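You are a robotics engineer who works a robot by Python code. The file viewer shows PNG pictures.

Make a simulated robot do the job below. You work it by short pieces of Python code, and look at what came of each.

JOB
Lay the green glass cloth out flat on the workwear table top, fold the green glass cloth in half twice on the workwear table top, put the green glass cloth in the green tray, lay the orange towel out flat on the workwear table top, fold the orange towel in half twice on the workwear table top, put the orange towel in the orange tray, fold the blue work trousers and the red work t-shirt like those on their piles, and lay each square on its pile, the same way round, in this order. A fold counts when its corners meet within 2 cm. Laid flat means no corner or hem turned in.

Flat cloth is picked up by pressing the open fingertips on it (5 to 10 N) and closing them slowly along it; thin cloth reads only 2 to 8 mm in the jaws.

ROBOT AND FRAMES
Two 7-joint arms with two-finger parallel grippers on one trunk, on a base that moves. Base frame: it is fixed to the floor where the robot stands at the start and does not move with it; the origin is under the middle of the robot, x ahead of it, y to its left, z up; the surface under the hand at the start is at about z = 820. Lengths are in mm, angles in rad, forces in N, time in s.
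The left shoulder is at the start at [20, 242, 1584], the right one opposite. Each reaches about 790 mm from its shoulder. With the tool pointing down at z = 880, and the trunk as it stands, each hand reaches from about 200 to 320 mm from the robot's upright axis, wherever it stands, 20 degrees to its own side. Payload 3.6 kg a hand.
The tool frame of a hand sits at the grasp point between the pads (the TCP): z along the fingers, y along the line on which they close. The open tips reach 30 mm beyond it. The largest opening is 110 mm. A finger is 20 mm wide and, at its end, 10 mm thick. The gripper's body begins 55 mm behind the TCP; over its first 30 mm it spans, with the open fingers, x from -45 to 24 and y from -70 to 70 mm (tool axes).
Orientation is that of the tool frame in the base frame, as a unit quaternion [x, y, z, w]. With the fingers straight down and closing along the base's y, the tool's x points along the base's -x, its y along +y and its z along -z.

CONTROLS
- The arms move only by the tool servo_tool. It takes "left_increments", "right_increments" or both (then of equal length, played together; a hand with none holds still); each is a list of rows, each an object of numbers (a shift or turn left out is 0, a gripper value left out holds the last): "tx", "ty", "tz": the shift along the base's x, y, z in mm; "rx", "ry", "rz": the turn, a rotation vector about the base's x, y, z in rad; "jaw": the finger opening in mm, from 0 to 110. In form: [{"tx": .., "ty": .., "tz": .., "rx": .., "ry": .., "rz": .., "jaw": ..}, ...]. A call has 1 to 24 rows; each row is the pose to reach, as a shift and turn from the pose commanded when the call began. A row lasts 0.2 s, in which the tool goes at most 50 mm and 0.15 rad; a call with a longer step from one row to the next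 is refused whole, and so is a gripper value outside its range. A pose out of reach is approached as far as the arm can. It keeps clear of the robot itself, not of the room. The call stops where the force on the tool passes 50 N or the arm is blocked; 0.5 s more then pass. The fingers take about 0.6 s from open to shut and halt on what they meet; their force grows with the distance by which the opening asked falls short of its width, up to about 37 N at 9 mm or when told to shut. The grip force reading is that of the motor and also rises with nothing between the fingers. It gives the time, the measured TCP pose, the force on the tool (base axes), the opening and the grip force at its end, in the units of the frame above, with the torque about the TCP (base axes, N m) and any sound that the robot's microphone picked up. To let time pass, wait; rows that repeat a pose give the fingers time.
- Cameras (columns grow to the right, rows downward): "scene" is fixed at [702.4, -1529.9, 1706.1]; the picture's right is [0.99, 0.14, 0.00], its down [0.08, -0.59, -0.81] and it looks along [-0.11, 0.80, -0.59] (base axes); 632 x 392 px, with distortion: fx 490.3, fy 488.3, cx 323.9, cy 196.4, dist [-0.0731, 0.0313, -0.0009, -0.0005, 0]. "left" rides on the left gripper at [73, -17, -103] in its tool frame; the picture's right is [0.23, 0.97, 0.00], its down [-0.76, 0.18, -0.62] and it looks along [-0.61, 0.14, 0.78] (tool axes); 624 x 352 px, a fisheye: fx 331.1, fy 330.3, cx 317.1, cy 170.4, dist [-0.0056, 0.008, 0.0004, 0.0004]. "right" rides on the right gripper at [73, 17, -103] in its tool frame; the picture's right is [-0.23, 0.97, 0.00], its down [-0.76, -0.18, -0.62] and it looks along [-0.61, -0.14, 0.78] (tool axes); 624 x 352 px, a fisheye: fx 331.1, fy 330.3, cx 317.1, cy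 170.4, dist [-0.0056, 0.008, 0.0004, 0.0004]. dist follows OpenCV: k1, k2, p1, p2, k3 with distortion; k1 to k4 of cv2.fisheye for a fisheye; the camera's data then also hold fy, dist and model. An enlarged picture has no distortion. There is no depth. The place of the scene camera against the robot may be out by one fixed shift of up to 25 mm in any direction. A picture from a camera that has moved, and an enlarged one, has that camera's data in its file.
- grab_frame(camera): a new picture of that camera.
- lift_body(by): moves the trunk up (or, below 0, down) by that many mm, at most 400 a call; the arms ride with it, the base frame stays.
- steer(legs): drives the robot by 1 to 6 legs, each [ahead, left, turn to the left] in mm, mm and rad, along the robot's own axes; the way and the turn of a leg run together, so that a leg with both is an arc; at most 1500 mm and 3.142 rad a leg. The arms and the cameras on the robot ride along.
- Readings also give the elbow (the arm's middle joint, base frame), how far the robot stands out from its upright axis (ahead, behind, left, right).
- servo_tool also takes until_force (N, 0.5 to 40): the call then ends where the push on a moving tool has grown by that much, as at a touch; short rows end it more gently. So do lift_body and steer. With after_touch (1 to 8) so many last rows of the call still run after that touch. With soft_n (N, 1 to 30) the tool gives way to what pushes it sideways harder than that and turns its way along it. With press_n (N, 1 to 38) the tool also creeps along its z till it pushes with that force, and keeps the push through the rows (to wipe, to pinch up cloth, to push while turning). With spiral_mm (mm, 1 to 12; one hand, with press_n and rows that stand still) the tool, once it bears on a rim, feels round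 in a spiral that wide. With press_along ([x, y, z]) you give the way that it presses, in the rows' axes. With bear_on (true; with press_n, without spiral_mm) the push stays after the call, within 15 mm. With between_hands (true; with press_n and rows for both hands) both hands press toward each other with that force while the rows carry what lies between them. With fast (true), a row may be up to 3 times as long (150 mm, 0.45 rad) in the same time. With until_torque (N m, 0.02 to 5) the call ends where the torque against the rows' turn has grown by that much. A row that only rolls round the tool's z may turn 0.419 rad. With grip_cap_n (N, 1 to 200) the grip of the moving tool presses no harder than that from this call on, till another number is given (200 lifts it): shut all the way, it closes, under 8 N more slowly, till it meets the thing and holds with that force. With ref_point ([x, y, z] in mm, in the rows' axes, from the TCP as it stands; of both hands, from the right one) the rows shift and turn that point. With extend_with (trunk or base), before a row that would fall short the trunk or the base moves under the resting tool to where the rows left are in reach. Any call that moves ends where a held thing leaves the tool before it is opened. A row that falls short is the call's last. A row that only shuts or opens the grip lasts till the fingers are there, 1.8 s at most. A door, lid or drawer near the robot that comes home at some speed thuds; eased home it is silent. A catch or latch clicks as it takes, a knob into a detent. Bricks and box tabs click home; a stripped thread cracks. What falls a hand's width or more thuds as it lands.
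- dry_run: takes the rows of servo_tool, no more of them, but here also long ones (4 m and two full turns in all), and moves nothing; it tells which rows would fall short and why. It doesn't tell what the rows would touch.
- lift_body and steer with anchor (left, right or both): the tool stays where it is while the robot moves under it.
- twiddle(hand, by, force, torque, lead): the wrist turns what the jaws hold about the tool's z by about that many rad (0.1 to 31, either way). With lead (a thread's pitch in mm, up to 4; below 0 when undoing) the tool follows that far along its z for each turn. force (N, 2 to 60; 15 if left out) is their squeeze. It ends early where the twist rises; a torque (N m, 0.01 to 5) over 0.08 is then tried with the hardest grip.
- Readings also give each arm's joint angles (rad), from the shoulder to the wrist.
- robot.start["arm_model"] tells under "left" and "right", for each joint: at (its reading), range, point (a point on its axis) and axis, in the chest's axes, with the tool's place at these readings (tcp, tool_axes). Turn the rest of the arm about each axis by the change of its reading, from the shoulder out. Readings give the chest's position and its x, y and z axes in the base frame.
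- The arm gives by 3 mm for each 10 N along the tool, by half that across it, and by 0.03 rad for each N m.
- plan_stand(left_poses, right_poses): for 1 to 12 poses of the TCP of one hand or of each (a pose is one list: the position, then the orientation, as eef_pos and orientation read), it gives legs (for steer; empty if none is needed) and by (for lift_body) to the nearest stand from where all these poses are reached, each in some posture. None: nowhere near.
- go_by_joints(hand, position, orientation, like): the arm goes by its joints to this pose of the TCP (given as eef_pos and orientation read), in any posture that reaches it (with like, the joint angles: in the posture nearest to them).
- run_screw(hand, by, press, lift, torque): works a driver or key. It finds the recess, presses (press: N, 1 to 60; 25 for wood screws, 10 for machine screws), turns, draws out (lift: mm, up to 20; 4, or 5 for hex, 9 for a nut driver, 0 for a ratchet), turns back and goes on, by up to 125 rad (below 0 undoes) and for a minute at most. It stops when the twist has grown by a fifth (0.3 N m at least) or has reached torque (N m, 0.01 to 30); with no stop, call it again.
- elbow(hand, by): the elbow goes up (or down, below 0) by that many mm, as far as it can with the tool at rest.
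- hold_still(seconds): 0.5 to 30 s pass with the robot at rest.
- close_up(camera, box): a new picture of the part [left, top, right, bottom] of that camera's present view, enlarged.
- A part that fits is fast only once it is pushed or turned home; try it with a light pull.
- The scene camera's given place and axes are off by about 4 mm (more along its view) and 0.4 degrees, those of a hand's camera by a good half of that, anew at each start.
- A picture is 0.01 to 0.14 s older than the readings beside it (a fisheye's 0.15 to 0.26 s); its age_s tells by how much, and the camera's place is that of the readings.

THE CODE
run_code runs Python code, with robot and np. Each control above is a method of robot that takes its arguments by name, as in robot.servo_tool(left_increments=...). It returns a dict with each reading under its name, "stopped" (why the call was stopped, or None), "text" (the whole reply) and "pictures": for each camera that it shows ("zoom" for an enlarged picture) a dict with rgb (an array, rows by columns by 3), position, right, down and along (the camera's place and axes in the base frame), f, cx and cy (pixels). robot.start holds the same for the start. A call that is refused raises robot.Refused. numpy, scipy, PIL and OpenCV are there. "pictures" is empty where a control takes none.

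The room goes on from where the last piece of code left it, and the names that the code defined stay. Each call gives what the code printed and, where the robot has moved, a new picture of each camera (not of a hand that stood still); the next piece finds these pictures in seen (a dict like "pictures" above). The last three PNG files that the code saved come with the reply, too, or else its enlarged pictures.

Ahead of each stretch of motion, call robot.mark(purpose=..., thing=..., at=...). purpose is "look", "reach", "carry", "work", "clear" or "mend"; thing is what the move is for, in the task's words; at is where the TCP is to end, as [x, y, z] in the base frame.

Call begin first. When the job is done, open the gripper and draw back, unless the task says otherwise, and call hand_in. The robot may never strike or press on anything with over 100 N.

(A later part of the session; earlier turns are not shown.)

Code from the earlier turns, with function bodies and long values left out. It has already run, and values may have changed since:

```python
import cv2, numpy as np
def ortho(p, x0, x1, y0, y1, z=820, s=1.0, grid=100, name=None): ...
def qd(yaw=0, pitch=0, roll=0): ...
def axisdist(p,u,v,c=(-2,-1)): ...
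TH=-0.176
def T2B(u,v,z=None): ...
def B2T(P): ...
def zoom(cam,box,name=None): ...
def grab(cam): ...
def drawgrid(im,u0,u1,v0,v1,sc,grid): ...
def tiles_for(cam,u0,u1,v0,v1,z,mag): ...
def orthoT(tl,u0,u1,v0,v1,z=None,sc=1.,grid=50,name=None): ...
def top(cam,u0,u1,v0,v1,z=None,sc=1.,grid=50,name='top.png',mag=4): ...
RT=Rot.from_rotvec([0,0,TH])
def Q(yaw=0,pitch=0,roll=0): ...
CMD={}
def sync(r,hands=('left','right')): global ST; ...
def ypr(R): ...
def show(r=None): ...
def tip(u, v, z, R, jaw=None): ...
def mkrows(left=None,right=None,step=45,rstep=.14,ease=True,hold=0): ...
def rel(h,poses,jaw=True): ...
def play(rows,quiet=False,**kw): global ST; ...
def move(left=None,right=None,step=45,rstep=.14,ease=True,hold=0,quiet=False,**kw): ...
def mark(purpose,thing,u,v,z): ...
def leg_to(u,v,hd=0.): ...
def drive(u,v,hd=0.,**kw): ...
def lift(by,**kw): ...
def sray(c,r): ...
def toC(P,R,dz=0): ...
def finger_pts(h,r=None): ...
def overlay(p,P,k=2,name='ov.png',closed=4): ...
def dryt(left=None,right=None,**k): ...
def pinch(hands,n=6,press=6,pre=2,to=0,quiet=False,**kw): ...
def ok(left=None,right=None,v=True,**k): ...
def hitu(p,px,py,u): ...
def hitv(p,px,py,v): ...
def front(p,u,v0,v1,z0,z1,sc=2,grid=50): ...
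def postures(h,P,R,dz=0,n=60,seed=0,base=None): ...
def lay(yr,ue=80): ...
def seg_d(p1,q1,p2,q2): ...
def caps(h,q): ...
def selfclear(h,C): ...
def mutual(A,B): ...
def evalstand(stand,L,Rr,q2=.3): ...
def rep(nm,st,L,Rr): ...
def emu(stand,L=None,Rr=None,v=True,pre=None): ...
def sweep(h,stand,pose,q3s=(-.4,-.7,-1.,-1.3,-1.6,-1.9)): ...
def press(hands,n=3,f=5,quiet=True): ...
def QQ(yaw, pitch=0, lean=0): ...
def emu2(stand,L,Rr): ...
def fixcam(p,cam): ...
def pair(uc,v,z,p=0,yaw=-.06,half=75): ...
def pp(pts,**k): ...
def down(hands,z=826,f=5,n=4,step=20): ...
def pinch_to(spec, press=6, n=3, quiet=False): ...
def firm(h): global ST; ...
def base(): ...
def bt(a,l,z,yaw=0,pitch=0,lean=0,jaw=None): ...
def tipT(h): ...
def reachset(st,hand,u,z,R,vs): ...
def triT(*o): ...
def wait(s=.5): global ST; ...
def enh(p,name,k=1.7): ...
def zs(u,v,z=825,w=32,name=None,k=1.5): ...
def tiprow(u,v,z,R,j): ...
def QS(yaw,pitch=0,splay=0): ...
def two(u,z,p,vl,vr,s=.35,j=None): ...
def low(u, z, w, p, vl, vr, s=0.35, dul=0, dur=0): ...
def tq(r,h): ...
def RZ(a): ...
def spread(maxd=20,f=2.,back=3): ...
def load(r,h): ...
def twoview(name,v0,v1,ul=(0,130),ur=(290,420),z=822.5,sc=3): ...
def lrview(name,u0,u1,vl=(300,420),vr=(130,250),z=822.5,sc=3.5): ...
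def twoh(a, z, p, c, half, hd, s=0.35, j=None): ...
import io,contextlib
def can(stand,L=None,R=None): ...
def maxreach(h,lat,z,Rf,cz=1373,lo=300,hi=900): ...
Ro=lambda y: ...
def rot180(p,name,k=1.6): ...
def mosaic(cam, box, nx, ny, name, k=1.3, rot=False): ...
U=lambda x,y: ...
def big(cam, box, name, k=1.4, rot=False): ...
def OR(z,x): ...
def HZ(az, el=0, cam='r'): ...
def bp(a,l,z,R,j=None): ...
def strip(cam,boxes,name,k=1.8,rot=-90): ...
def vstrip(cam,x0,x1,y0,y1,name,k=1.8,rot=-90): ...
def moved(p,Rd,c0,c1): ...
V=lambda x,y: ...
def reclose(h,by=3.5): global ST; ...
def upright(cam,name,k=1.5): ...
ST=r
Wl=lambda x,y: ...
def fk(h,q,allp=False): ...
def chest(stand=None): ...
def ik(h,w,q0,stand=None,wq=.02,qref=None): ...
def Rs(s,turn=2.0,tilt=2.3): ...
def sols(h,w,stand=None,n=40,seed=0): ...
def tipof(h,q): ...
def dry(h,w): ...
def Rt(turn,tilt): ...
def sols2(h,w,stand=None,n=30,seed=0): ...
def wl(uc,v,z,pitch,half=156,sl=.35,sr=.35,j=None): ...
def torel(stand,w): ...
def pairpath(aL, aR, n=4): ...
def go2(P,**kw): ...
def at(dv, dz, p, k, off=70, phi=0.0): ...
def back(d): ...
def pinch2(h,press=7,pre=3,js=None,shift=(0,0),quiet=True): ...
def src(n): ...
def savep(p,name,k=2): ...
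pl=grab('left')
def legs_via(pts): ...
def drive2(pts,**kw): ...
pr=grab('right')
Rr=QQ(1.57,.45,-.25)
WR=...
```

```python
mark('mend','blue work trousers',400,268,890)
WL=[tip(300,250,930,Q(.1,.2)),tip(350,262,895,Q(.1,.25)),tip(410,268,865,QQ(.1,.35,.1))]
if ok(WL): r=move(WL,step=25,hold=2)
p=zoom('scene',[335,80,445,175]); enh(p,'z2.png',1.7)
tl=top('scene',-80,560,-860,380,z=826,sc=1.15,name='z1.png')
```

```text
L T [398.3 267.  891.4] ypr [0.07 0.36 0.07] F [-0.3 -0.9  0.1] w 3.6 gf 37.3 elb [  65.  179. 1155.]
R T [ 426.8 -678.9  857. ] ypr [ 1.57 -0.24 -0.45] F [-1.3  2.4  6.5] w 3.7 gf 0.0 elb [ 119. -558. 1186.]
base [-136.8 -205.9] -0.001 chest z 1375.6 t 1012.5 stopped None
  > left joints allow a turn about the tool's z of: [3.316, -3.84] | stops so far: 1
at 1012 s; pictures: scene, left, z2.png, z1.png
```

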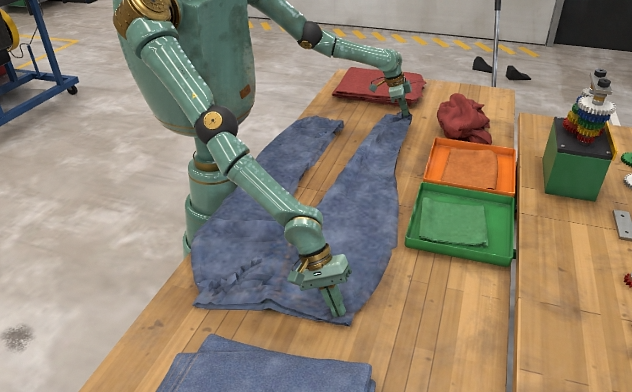

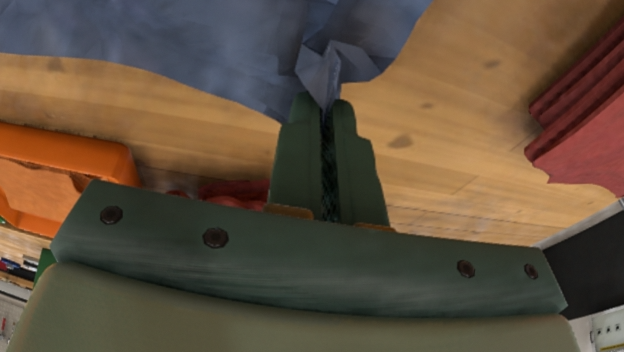

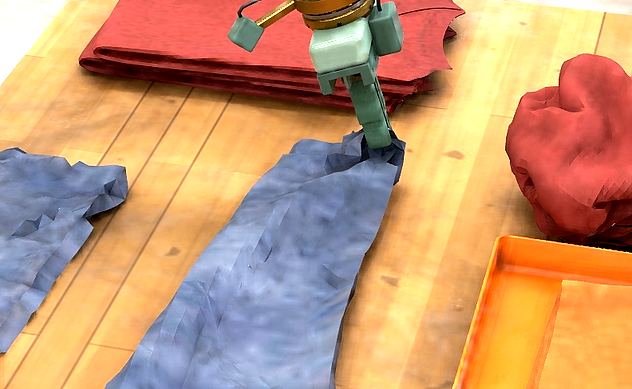

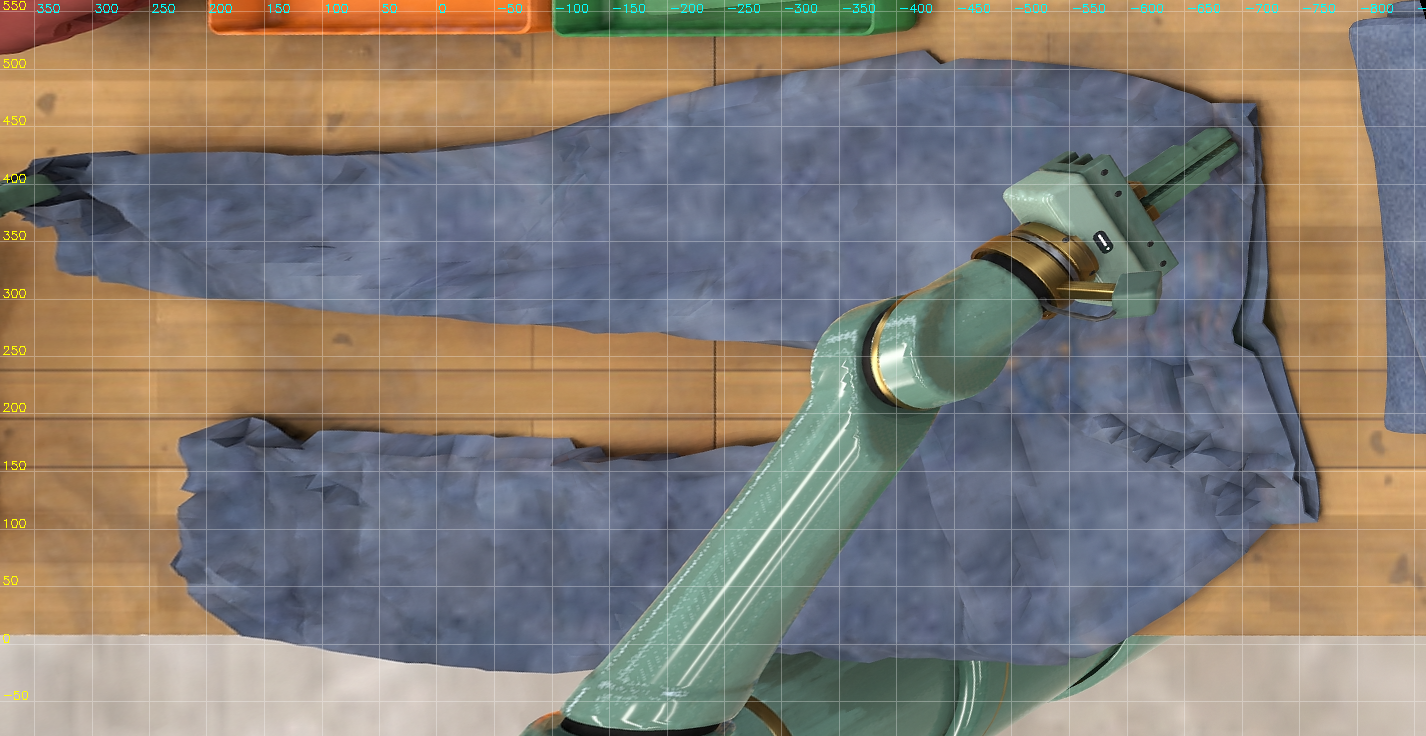

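```python
mark('mend','blue work trousers',440,315,900)
WL=[tip(435,285,880,QQ(.1,.45,.2)),tip(455,315,885,QQ(.1,.55,.3))]
if ok(WL): r=move(WL,step=8,ease=False,until_force=2.5)
wait(.5); print(tipT('left'))
p=zoom('scene',[345,80,455,175]); enh(p,'z2.png',1.7)
tl=top('scene',-80,560,-860,380,z=826,sc=1.15,name='z1.png')
```

```text
L T [424.2 280.8 907.6] ypr [-0.    0.48  0.2 ] F [ 0.  -2.3 -1.3] w 3.6 gf 36.5 elb [  65.  181. 1158.]
R T [ 428.5 -678.6  857.4] ypr [ 1.57 -0.24 -0.45] F [-1.6  0.5  3. ] w 4.2 gf 0.2 elb [ 115. -558. 1184.]
base [-136.8 -205.9] -0.001 chest z 1375.5 t 1014.7 stopped stopped in row 6 (left hand): the force on the tool changed by as much as was asked; the commanded pose now lies on the row's line, as far along as the tool got
  > left joints allow a turn about the tool's z of: [3.491, -4.363] | stops so far: 1 | stopped in row 6 (left hand): the force on the tool changed by as much as was asked; the commanded pose now lies on the row's line, as far along as the tool got
[436.38 286.32 881.36]
at 1016 s; pictures: scene, left, z2.png, z1.png
```

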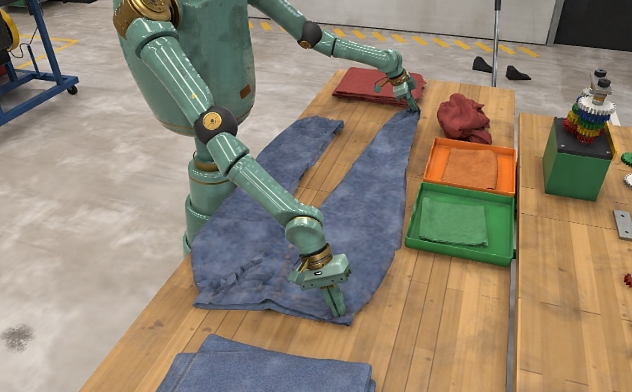

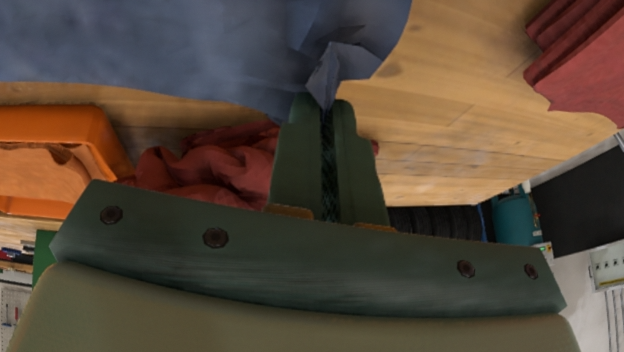

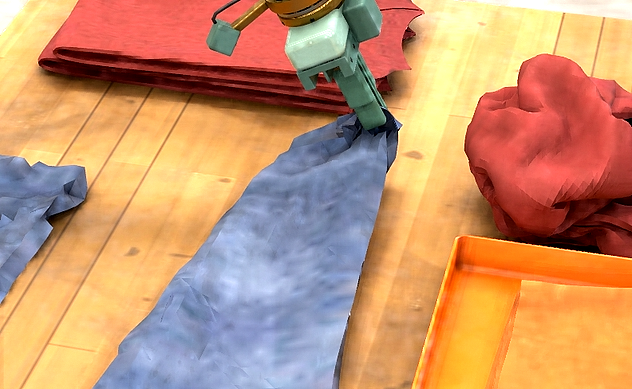

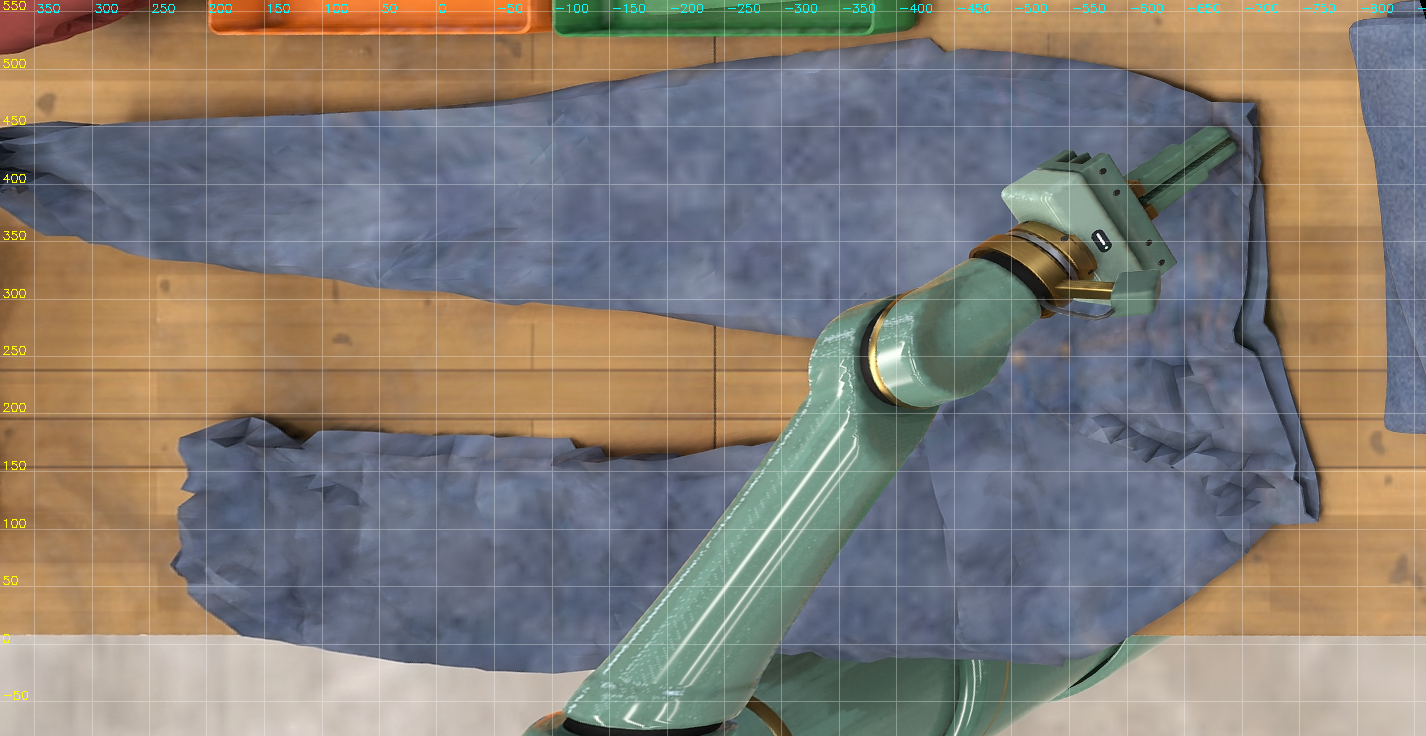

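```python
mark('clear','blue work trousers',330,290,1010)
R1=QQ(.05,.4,.1)
WL=[tip(425,290,858,QQ(.05,.45,.15)),tip(408,292,830,R1)]
if ok(WL):
    r=move(WL,step=20,quiet=True)
    r=play({'left':[(CMD['left'][0],R1,30.)]},quiet=True)
    r=move([tip(408,292,875,R1,34),tip(340,270,990,QQ(0,0.0,.1),80)],hold=3)
tl=top('left',250,520,60,400,z=826,sc=3,grid=25,name='z2.png',mag=3)
tl=top('scene',-80,560,-860,380,z=826,sc=1.15,name='z1.png')
```

```text
L T [ 339.7  267.2 1018.7] ypr [-0.    0.01  0.11] F [-1.   0.4  0.6] w 79.9 gf 0.0 elb [  49.  215. 1170.]
R T [ 428.2 -678.8  857.3] ypr [ 1.57 -0.24 -0.46] F [-0.3  0.6  3.4] w 4.4 gf 0.1 elb [ 117. -558. 1184.]
base [-136.8 -205.9] -0.001 chest z 1376.1 t 1019.7 stopped None
  > left joints allow a turn about the tool's z of: [3.665, -3.665] | stops so far: 1
at 1020 s; pictures: scene, left, z2.png, z1.png
```

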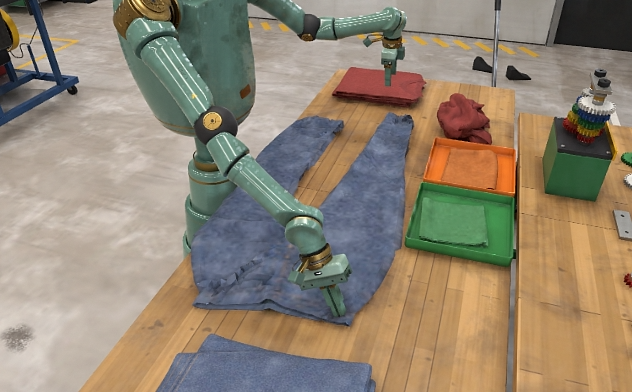

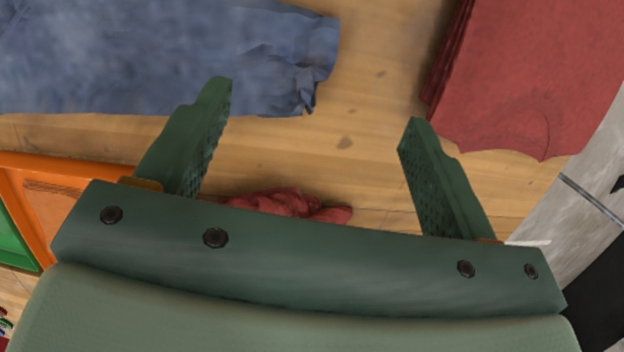

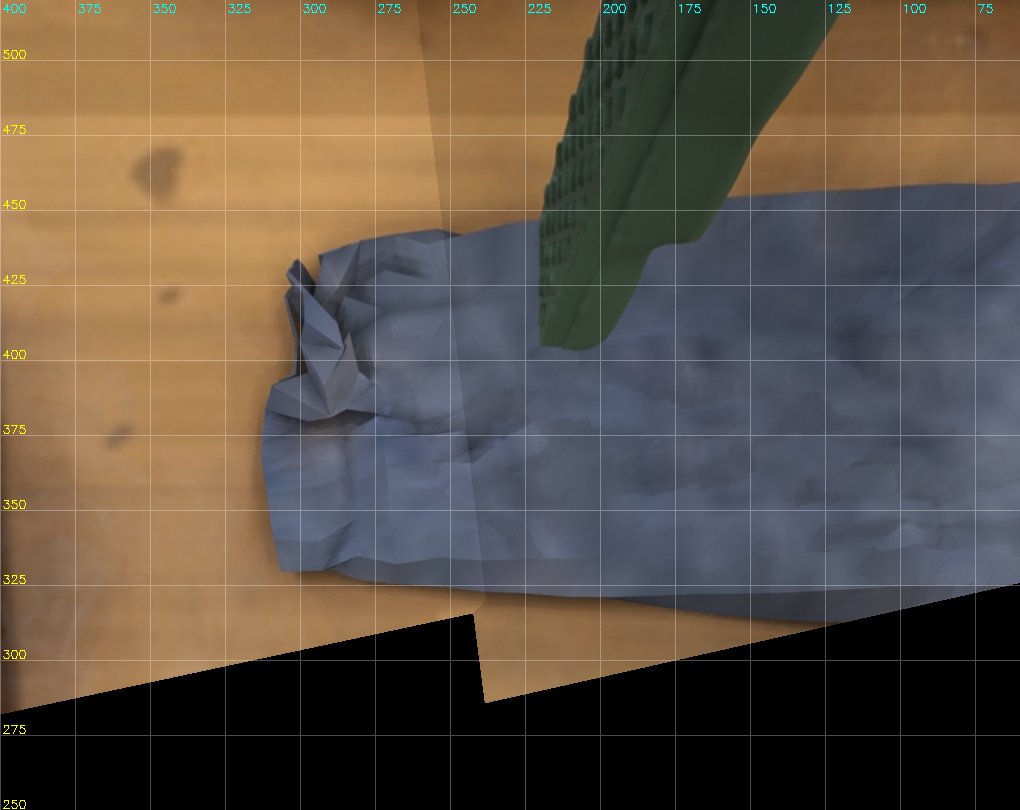

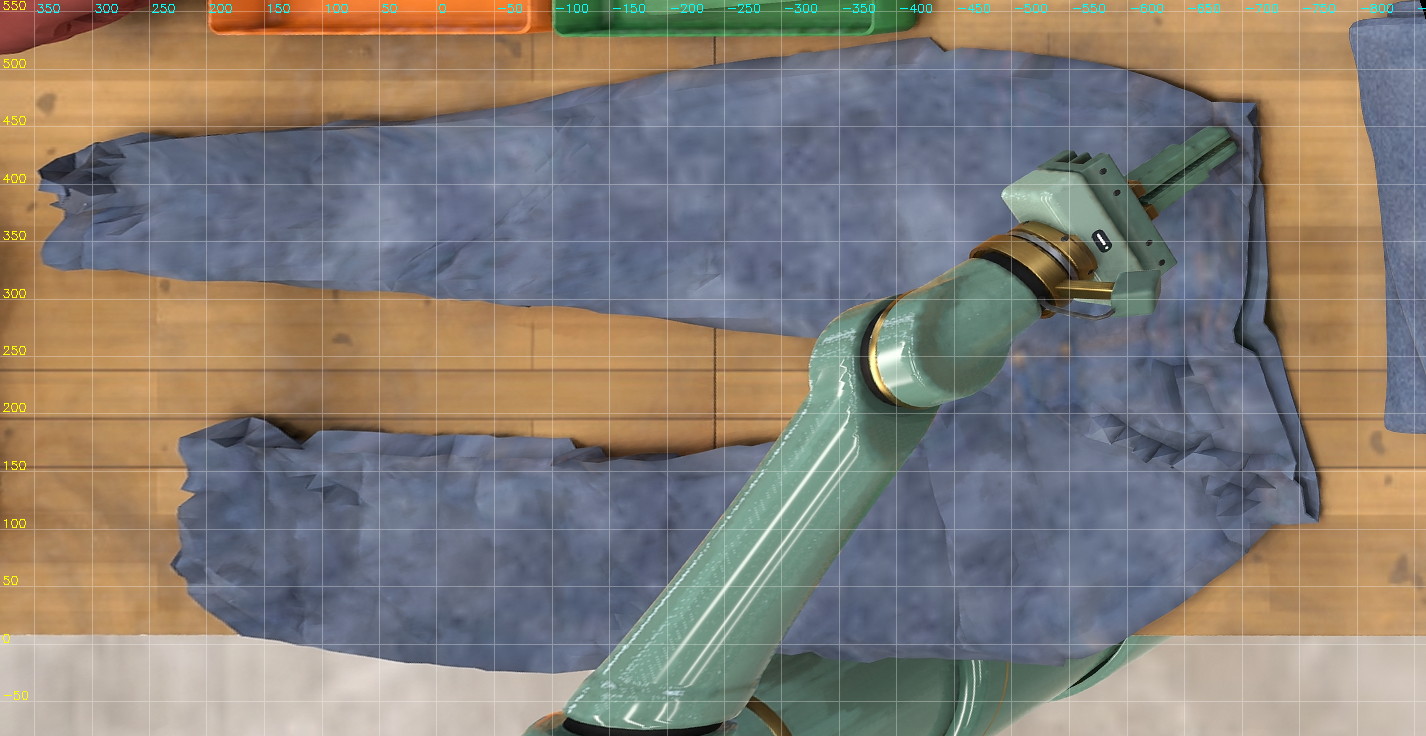

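```python
p=zoom('left',[230,0,360,130]); rot180(p,'z1.png',1.7)
p2=zoom('scene',[378,105,422,132]); enh(p2,'z2.png',2.0)
```

```text
at 1020 s; pictures: z1.png, z2.png
```

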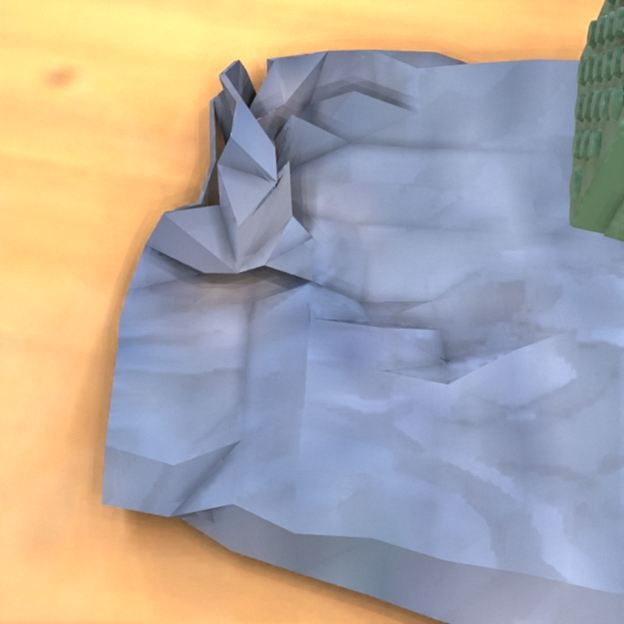

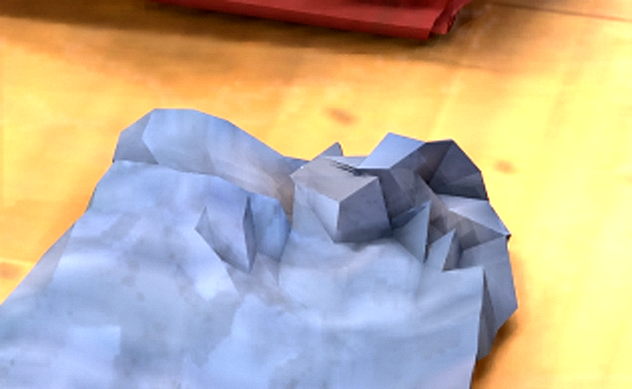

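```python
R1=QQ(.05,.42,.1)
mark('mend','blue work trousers',410,292,860)
W=[tip(405,290,890,R1,40),tip(420,293,833,R1,40)]
if ok(W):
    r=move(W,quiet=True)
    r=play({'left':[(CMD['left'][0],R1,0.)]*2},quiet=True); print(r['left_grip_width'],r['left_gripper_force'])
    if r['left_grip_width']>2:
        mark('mend','blue work trousers',430,150,1230)
        W=[tip(425,283,900,R1),tip(440,245,1050,QQ(.05,.45,.1)),tip(440,160,1200,QQ(.05,.55,.1))]
        if ok(W): r=move(W,hold=3)
p=zoom('scene',[335,20,475,200]); enh(p,'z2.png',1.7)
```

```text
2.9 36.8
L T [ 422.1  158.6 1226.6] ypr [-0.01  0.56  0.1 ] F [-0.6 -1.9 -1.6] w 2.9 gf 37.3 elb [ 104.  185. 1198.]
R T [ 428.2 -678.7  857.3] ypr [ 1.57 -0.24 -0.45] F [-1.   0.8  3.2] w 4.4 gf 0.1 elb [ 120. -556. 1186.]
base [-136.8 -205.9] -0.001 chest z 1376.6 t 1024.8 stopped None
  > left joints allow a turn about the tool's z of: [4.014, -3.142] | stops so far: 1
at 1025 s; pictures: scene, left, z2.png
```

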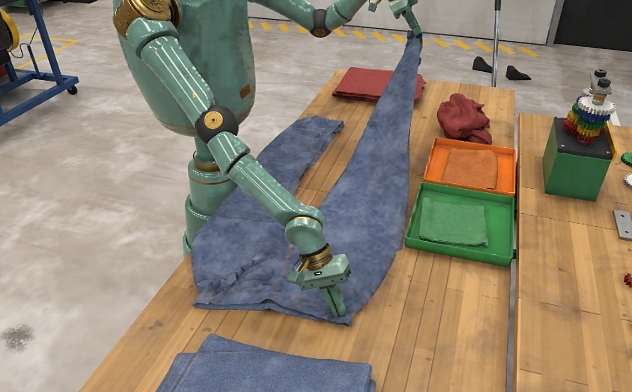

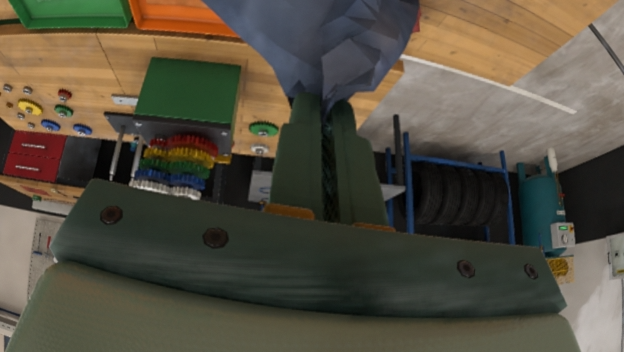

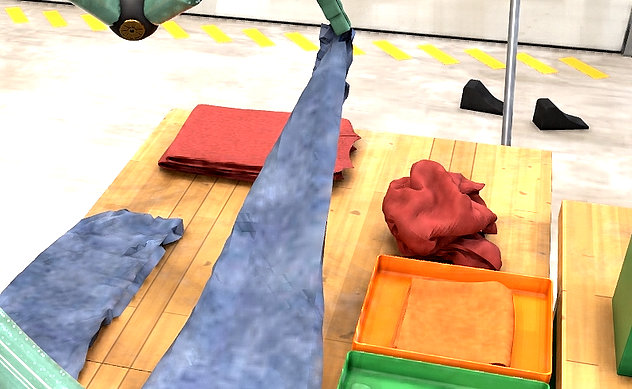

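```python
mark('mend','blue work trousers',290,205,1060)
W=[tip(350,170,1140,QQ(.15,.35,.1)),tip(285,200,1030,QQ(.25,.1,.1))]
if ok(W): r=move(W,step=35,hold=3)
p=zoom('scene',[325,60,435,175]); enh(p,'z2.png',1.7)
pl=grab('left'); rot180(pl,'z1.png',1.6)
```

```text
L T [ 281.2  196.2 1059.5] ypr [0.23 0.14 0.08] F [ 0.5 -0.2 -1.6] w 2.9 gf 37.1 elb [  -8.  251. 1165.]
R T [ 428.1 -678.8  857.3] ypr [ 1.57 -0.24 -0.45] F [1.6 0.4 3.5] w 4.4 gf 0.1 elb [ 121. -555. 1183.]
base [-136.8 -205.9] -0.001 chest z 1376.5 t 1028.3 stopped None
  > left joints allow a turn about the tool's z of: [4.363, -1.571] | stops so far: 1
at 1029 s; pictures: scene, left, z2.png, z1.png
```

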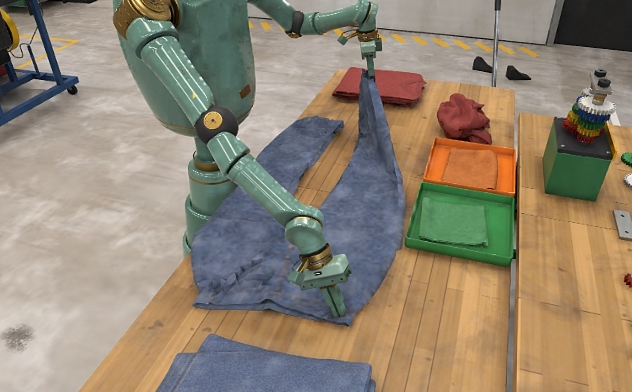

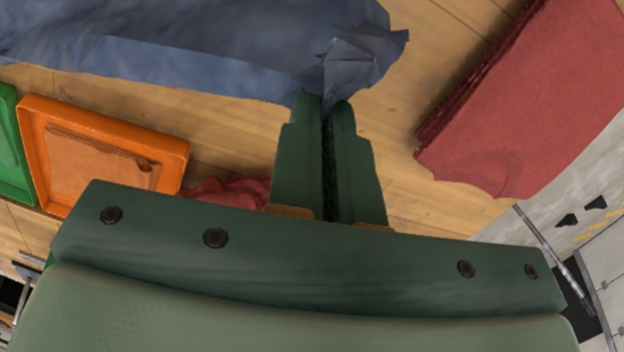

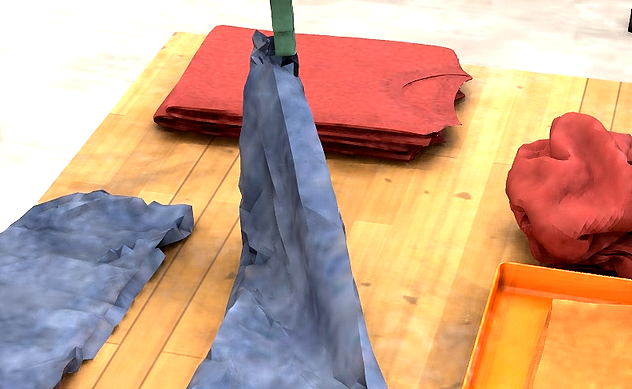

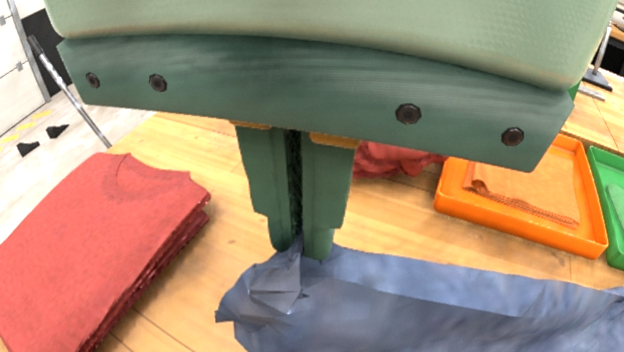

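```python
mark('mend','blue work trousers',420,286,875)
W=[tip(302,222,990,QQ(.22,.12,.1)),tip(345,250,948,QQ(.18,.2,.1)),tip(395,274,895,QQ(.12,.33,.1)),tip(432,286,850,QQ(.08,.42,.1))]
if ok(W): r=move(W,step=35,hold=2)
p=zoom('scene',[345,80,455,175]); enh(p,'z2.png',1.7)
tl=top('scene',-80,560,-860,380,z=826,sc=1.15,name='z1.png')
```

```text
L T [417.9 284.5 877.1] ypr [0.04 0.43 0.08] F [ 0.1 -0.1  0.4] w 2.9 gf 36.7 elb [  99.  169. 1180.]
R T [ 428.  -678.8  857.4] ypr [ 1.57 -0.24 -0.45] F [1.  0.6 2.1] w 4.3 gf 0.0 elb [ 121. -555. 1183.]
base [-136.9 -205.9] -0.001 chest z 1376.5 t 1031.1 stopped None
  > left joints allow a turn about the tool's z of: [2.967, -3.316] | stops so far: 1
at 1031 s; pictures: scene, left, z2.png, z1.png
```

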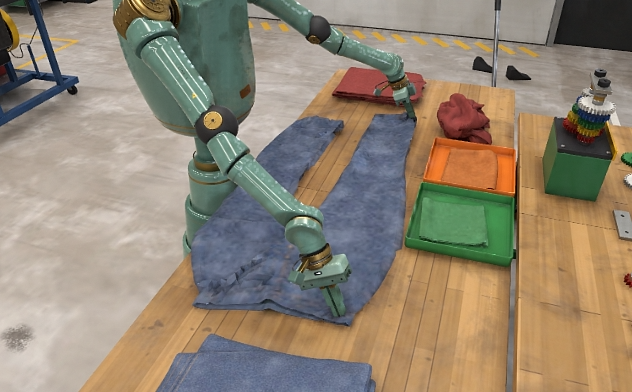

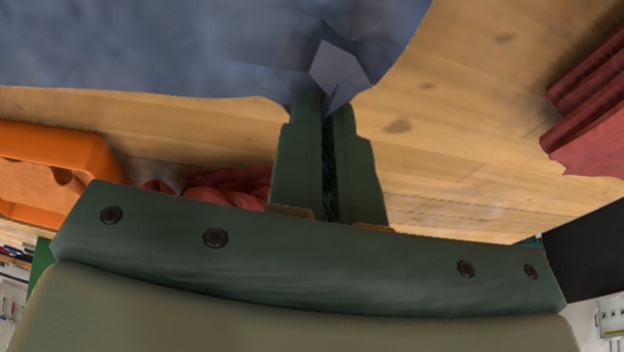

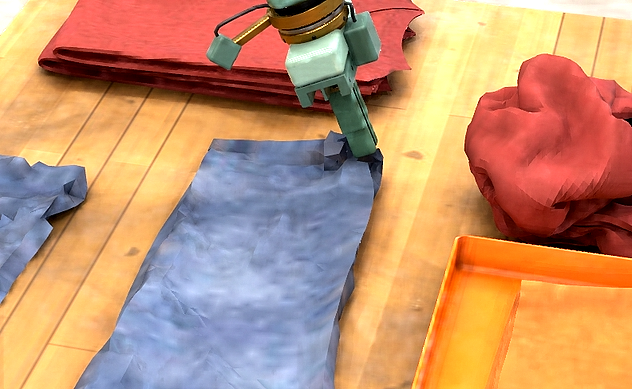

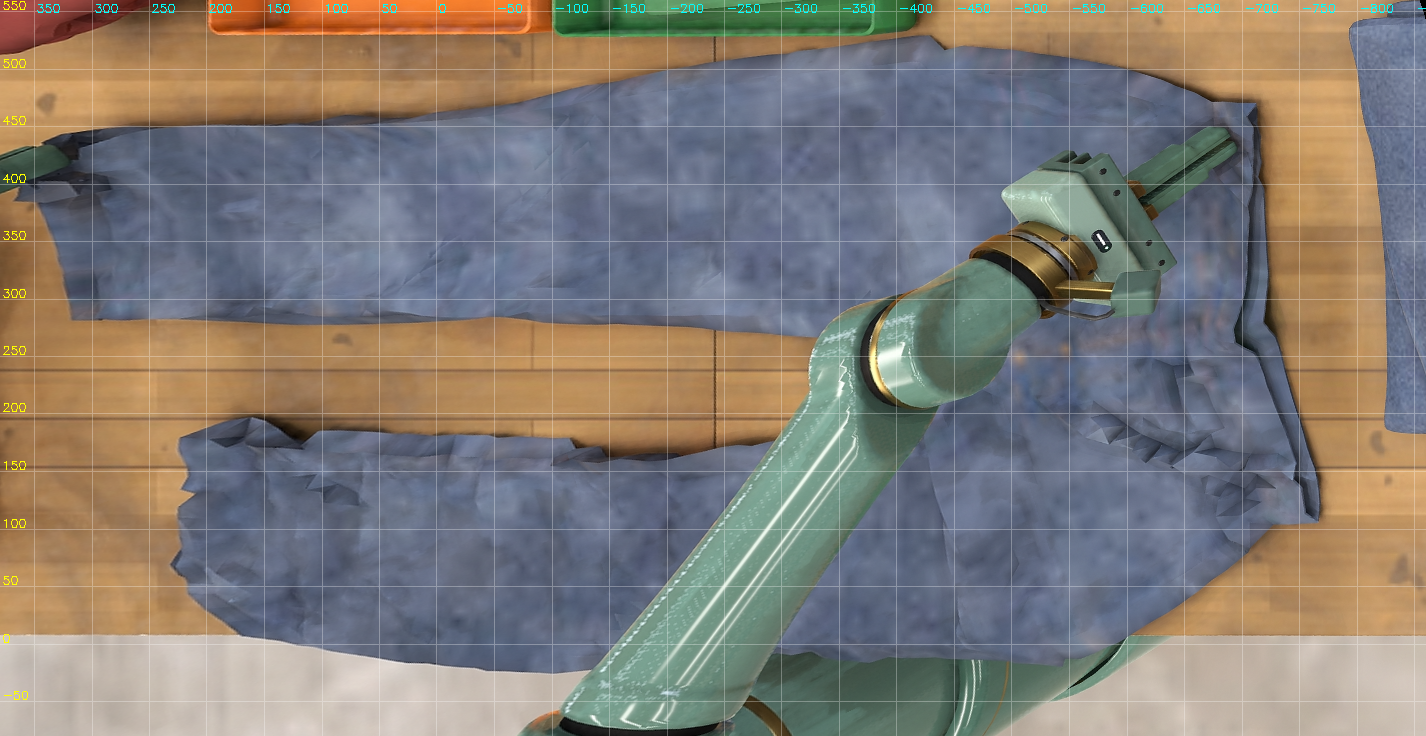

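```python
R1=QQ(.08,.42,.1)
mark('clear','blue work trousers',330,270,1000)
r=move([tip(440,292,834,R1)],step=20,quiet=True)
r=play({'left':[(CMD['left'][0],R1,30.)]},quiet=True)
r=move([tip(436,292,875,R1,34),tip(370,275,960,QQ(0,0.1,.1),70)],hold=3)
tl=top('left',250,520,160,400,z=826,sc=3.5,grid=25,name='z2.png',mag=3)
p2=zoom('scene',[378,105,422,132]); enh(p2,'z3.png',2.0)
p2=zoom('scene',[290,108,350,145]); enh(p2,'z1.png',2.0)
```

```text
!! left off by 12.1 0.014
L T [367.7 274.6 988.7] ypr [-0.01  0.1   0.1 ] F [-0.2 -0.1 -0.3] w 70.3 gf 0.0 elb [  61.  207. 1172.]
R T [ 427.  -679.   857.6] ypr [ 1.57 -0.24 -0.45] F [0.3 1.9 4. ] w 4.4 gf 0.1 elb [ 115. -558. 1184.]
base [-136.8 -205.9] -0.001 chest z 1376.2 t 1034.4 stopped None
  > left joints allow a turn about the tool's z of: [3.491, -3.665] | stops so far: 1
at 1034 s; pictures: scene, left, z2.png, z3.png, z1.png
```

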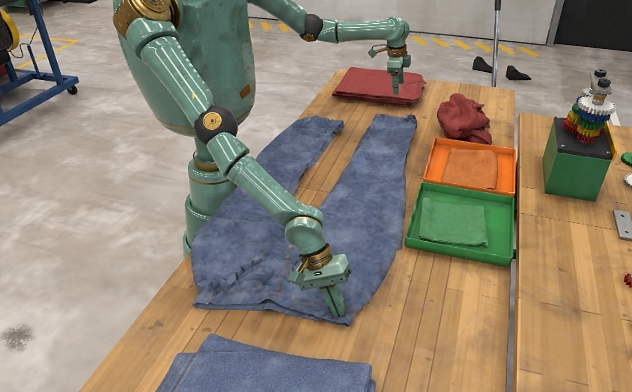

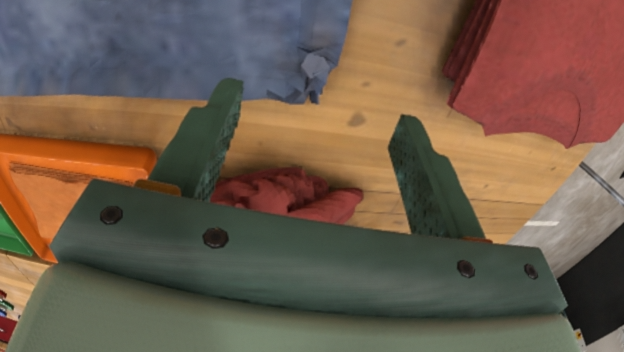

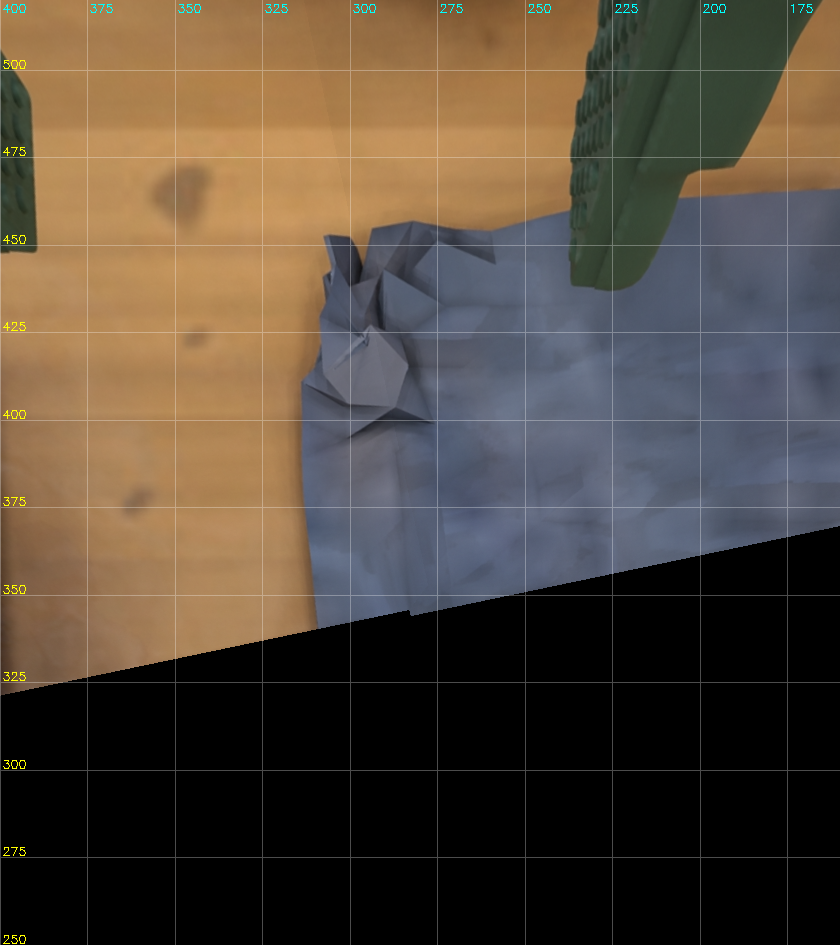

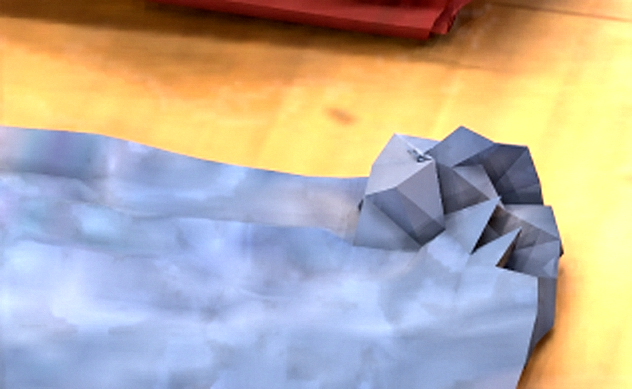

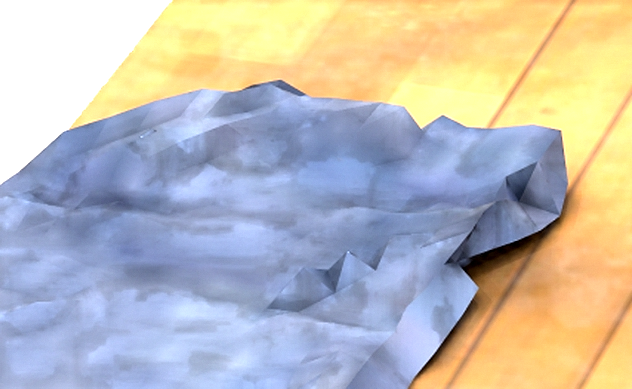

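```python
mark('reach','blue work trousers',100,280,910)
WL=[tip(240,280,950,Q(-.7,.2),60),tip(110,270,895,Q(-1.57,.55),60)]
p,R=CMD['right']
WR=[(p+[0,0,45],R,20.),tip(280,-720,940,QQ(1.0,.2,-.1),60),tip(150,-740,950,QQ(0.3,0,-.1),70)]
if ok(WL,WR): r=move(WL,WR,hold=3)
pl=grab('left'); rot180(pl,'z1.png',1.6)
pr=grab('right'); rot180(pr,'z2.png',1.6)
```

```text
L T [110.6 286.5 921.9] ypr [-1.57  0.55 -0.  ] F [ 0.  -0.6 -0.2] w 59.9 gf 0.0 elb [-138.  262. 1162.]
R T [ 151.5 -736.6  978.4] ypr [ 0.3  -0.03 -0.1 ] F [-0.2  0.2  0.1] w 69.1 gf 0.1 elb [ -86. -758. 1332.]
base [-136.8 -205.9] -0.001 chest z 1375.9 t 1038.7 stopped None
  > left joints allow a turn about the tool's z of: [1.745, -4.712] | right joints allow a turn about the tool's z of: [2.618, -3.316] | stops so far: 1
at 1039 s; pictures: scene, right, left, z1.png, z2.png
```

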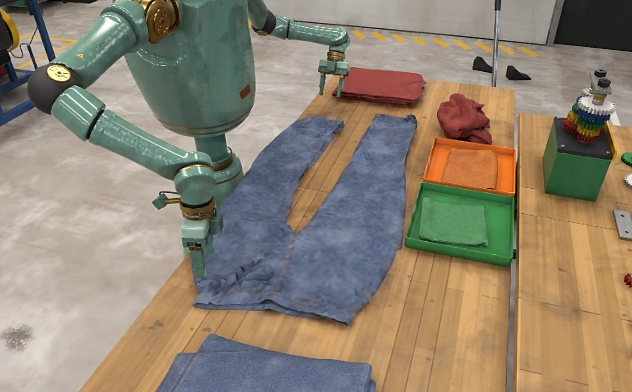

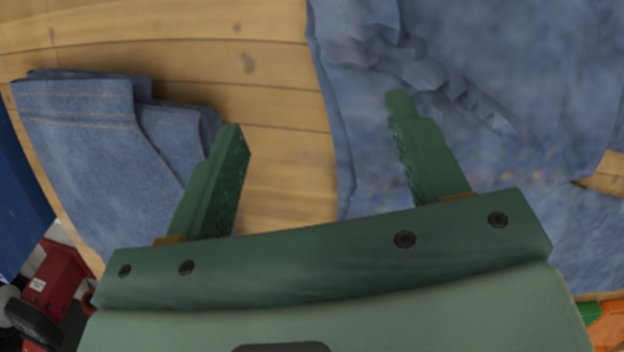

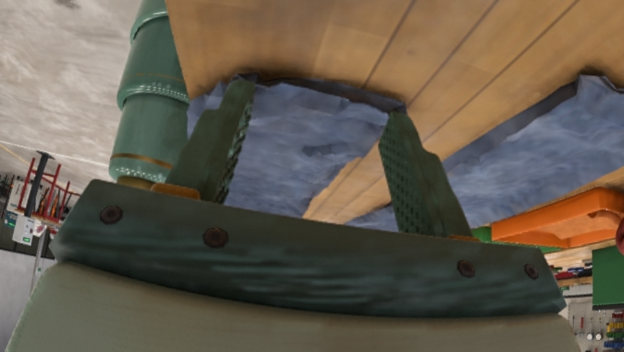

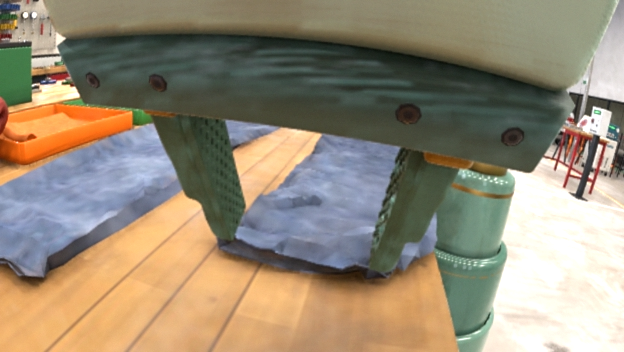

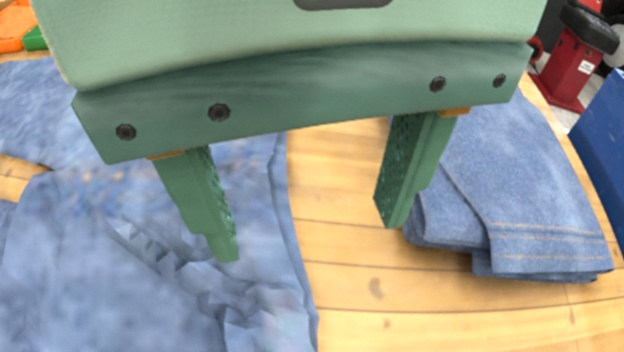

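```python
p=zoom('left',[170,20,300,150]); rot180(p,'z1.png',1.9)
p2=zoom('left',[290,20,420,150]); rot180(p2,'z2.png',1.9)
p3=zoom('scene',[185,255,275,315]); enh(p3,'z3.png',1.9)
```

```text
at 1039 s; pictures: z1.png, z2.png, z3.png
```

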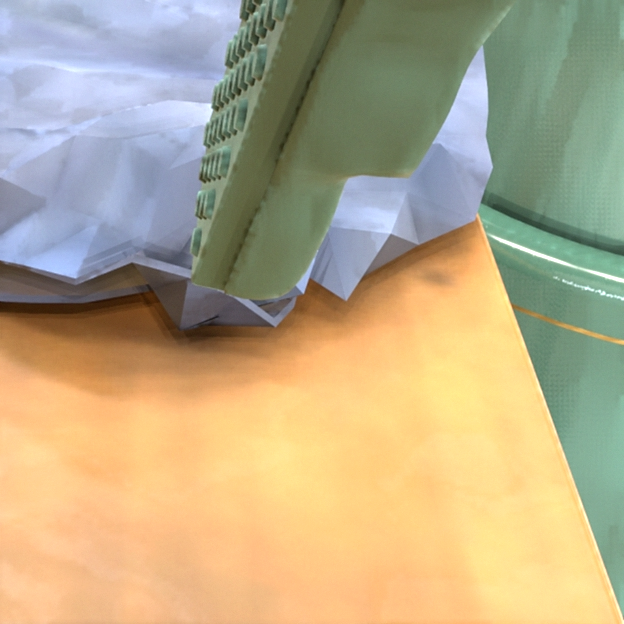

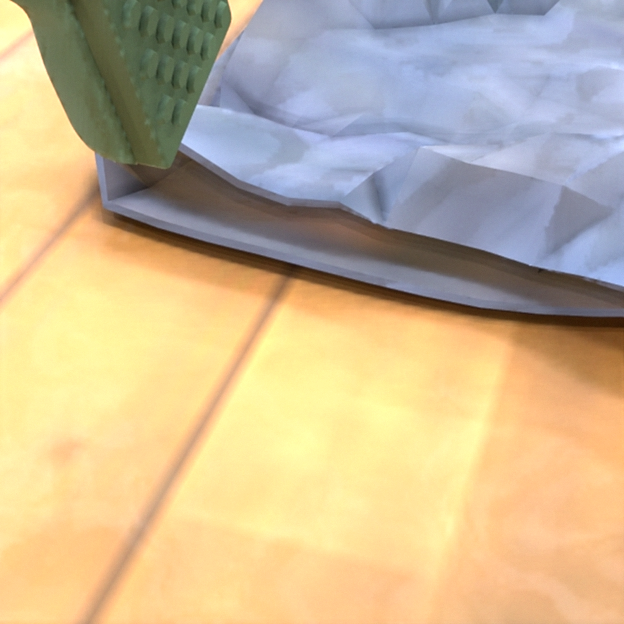

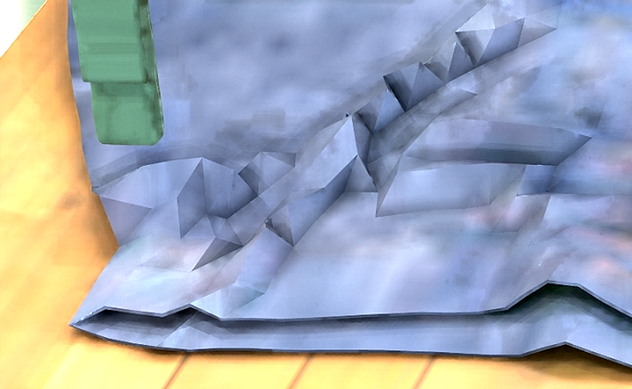

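```python
mark('reach','blue work trousers',60,212,850)
WL=[tip(62,200,885,Q(-1.57,0.05),70)]
WR=[tip(135,-755,900,Q(1.1,0),70),tip(122,-745,885,Q(1.57,0.05),70)]
# test the later fold too
FL=[tip(60,212,822,Q(-1.57,0)),tip(150,240,950,QS(-1.57,.1,.1)),tip(280,280,1000,QS(-1.57,.3,.15)),tip(430,298,860,QS(-1.57,.6,.2))]
FR=[tip(122,-752,822,Q(1.57,0)),tip(190,-740,940,QS(1.57,.1,-.1)),tip(300,-715,980,QS(1.57,.3,-.15)),tip(450,-700,860,QS(1.57,.6,-.2))]
if ok(WL+FL,WR+FR): r=move(WL,WR,hold=3)
tl=top('left',-10,210,140,290,z=826,sc=4,grid=25,name='z1.png',mag=3)
tl=top('right',50,230,-830,-680,z=826,sc=4,grid=25,name='z2.png',mag=3)
```

```text
L T [ 62.5 202.5 915.8] ypr [-1.58  0.06 -0.  ] F [-0.   0.1 -0.1] w 70.3 gf 0.1 elb [-223.  219. 1147.]
R T [ 123.6 -747.5  913.7] ypr [1.58 0.05 0.  ] F [-0.1 -0.   0. ] w 69.1 gf 0.1 elb [ -96. -749. 1293.]
base [-136.8 -205.9] -0.001 chest z 1376.0 t 1041.6 stopped None
  > left joints allow a turn about the tool's z of: [2.269, -3.142] | right joints allow a turn about the tool's z of: [4.189, -1.745] | stops so far: 1
at 1042 s; pictures: scene, right, left, z1.png, z2.png
```

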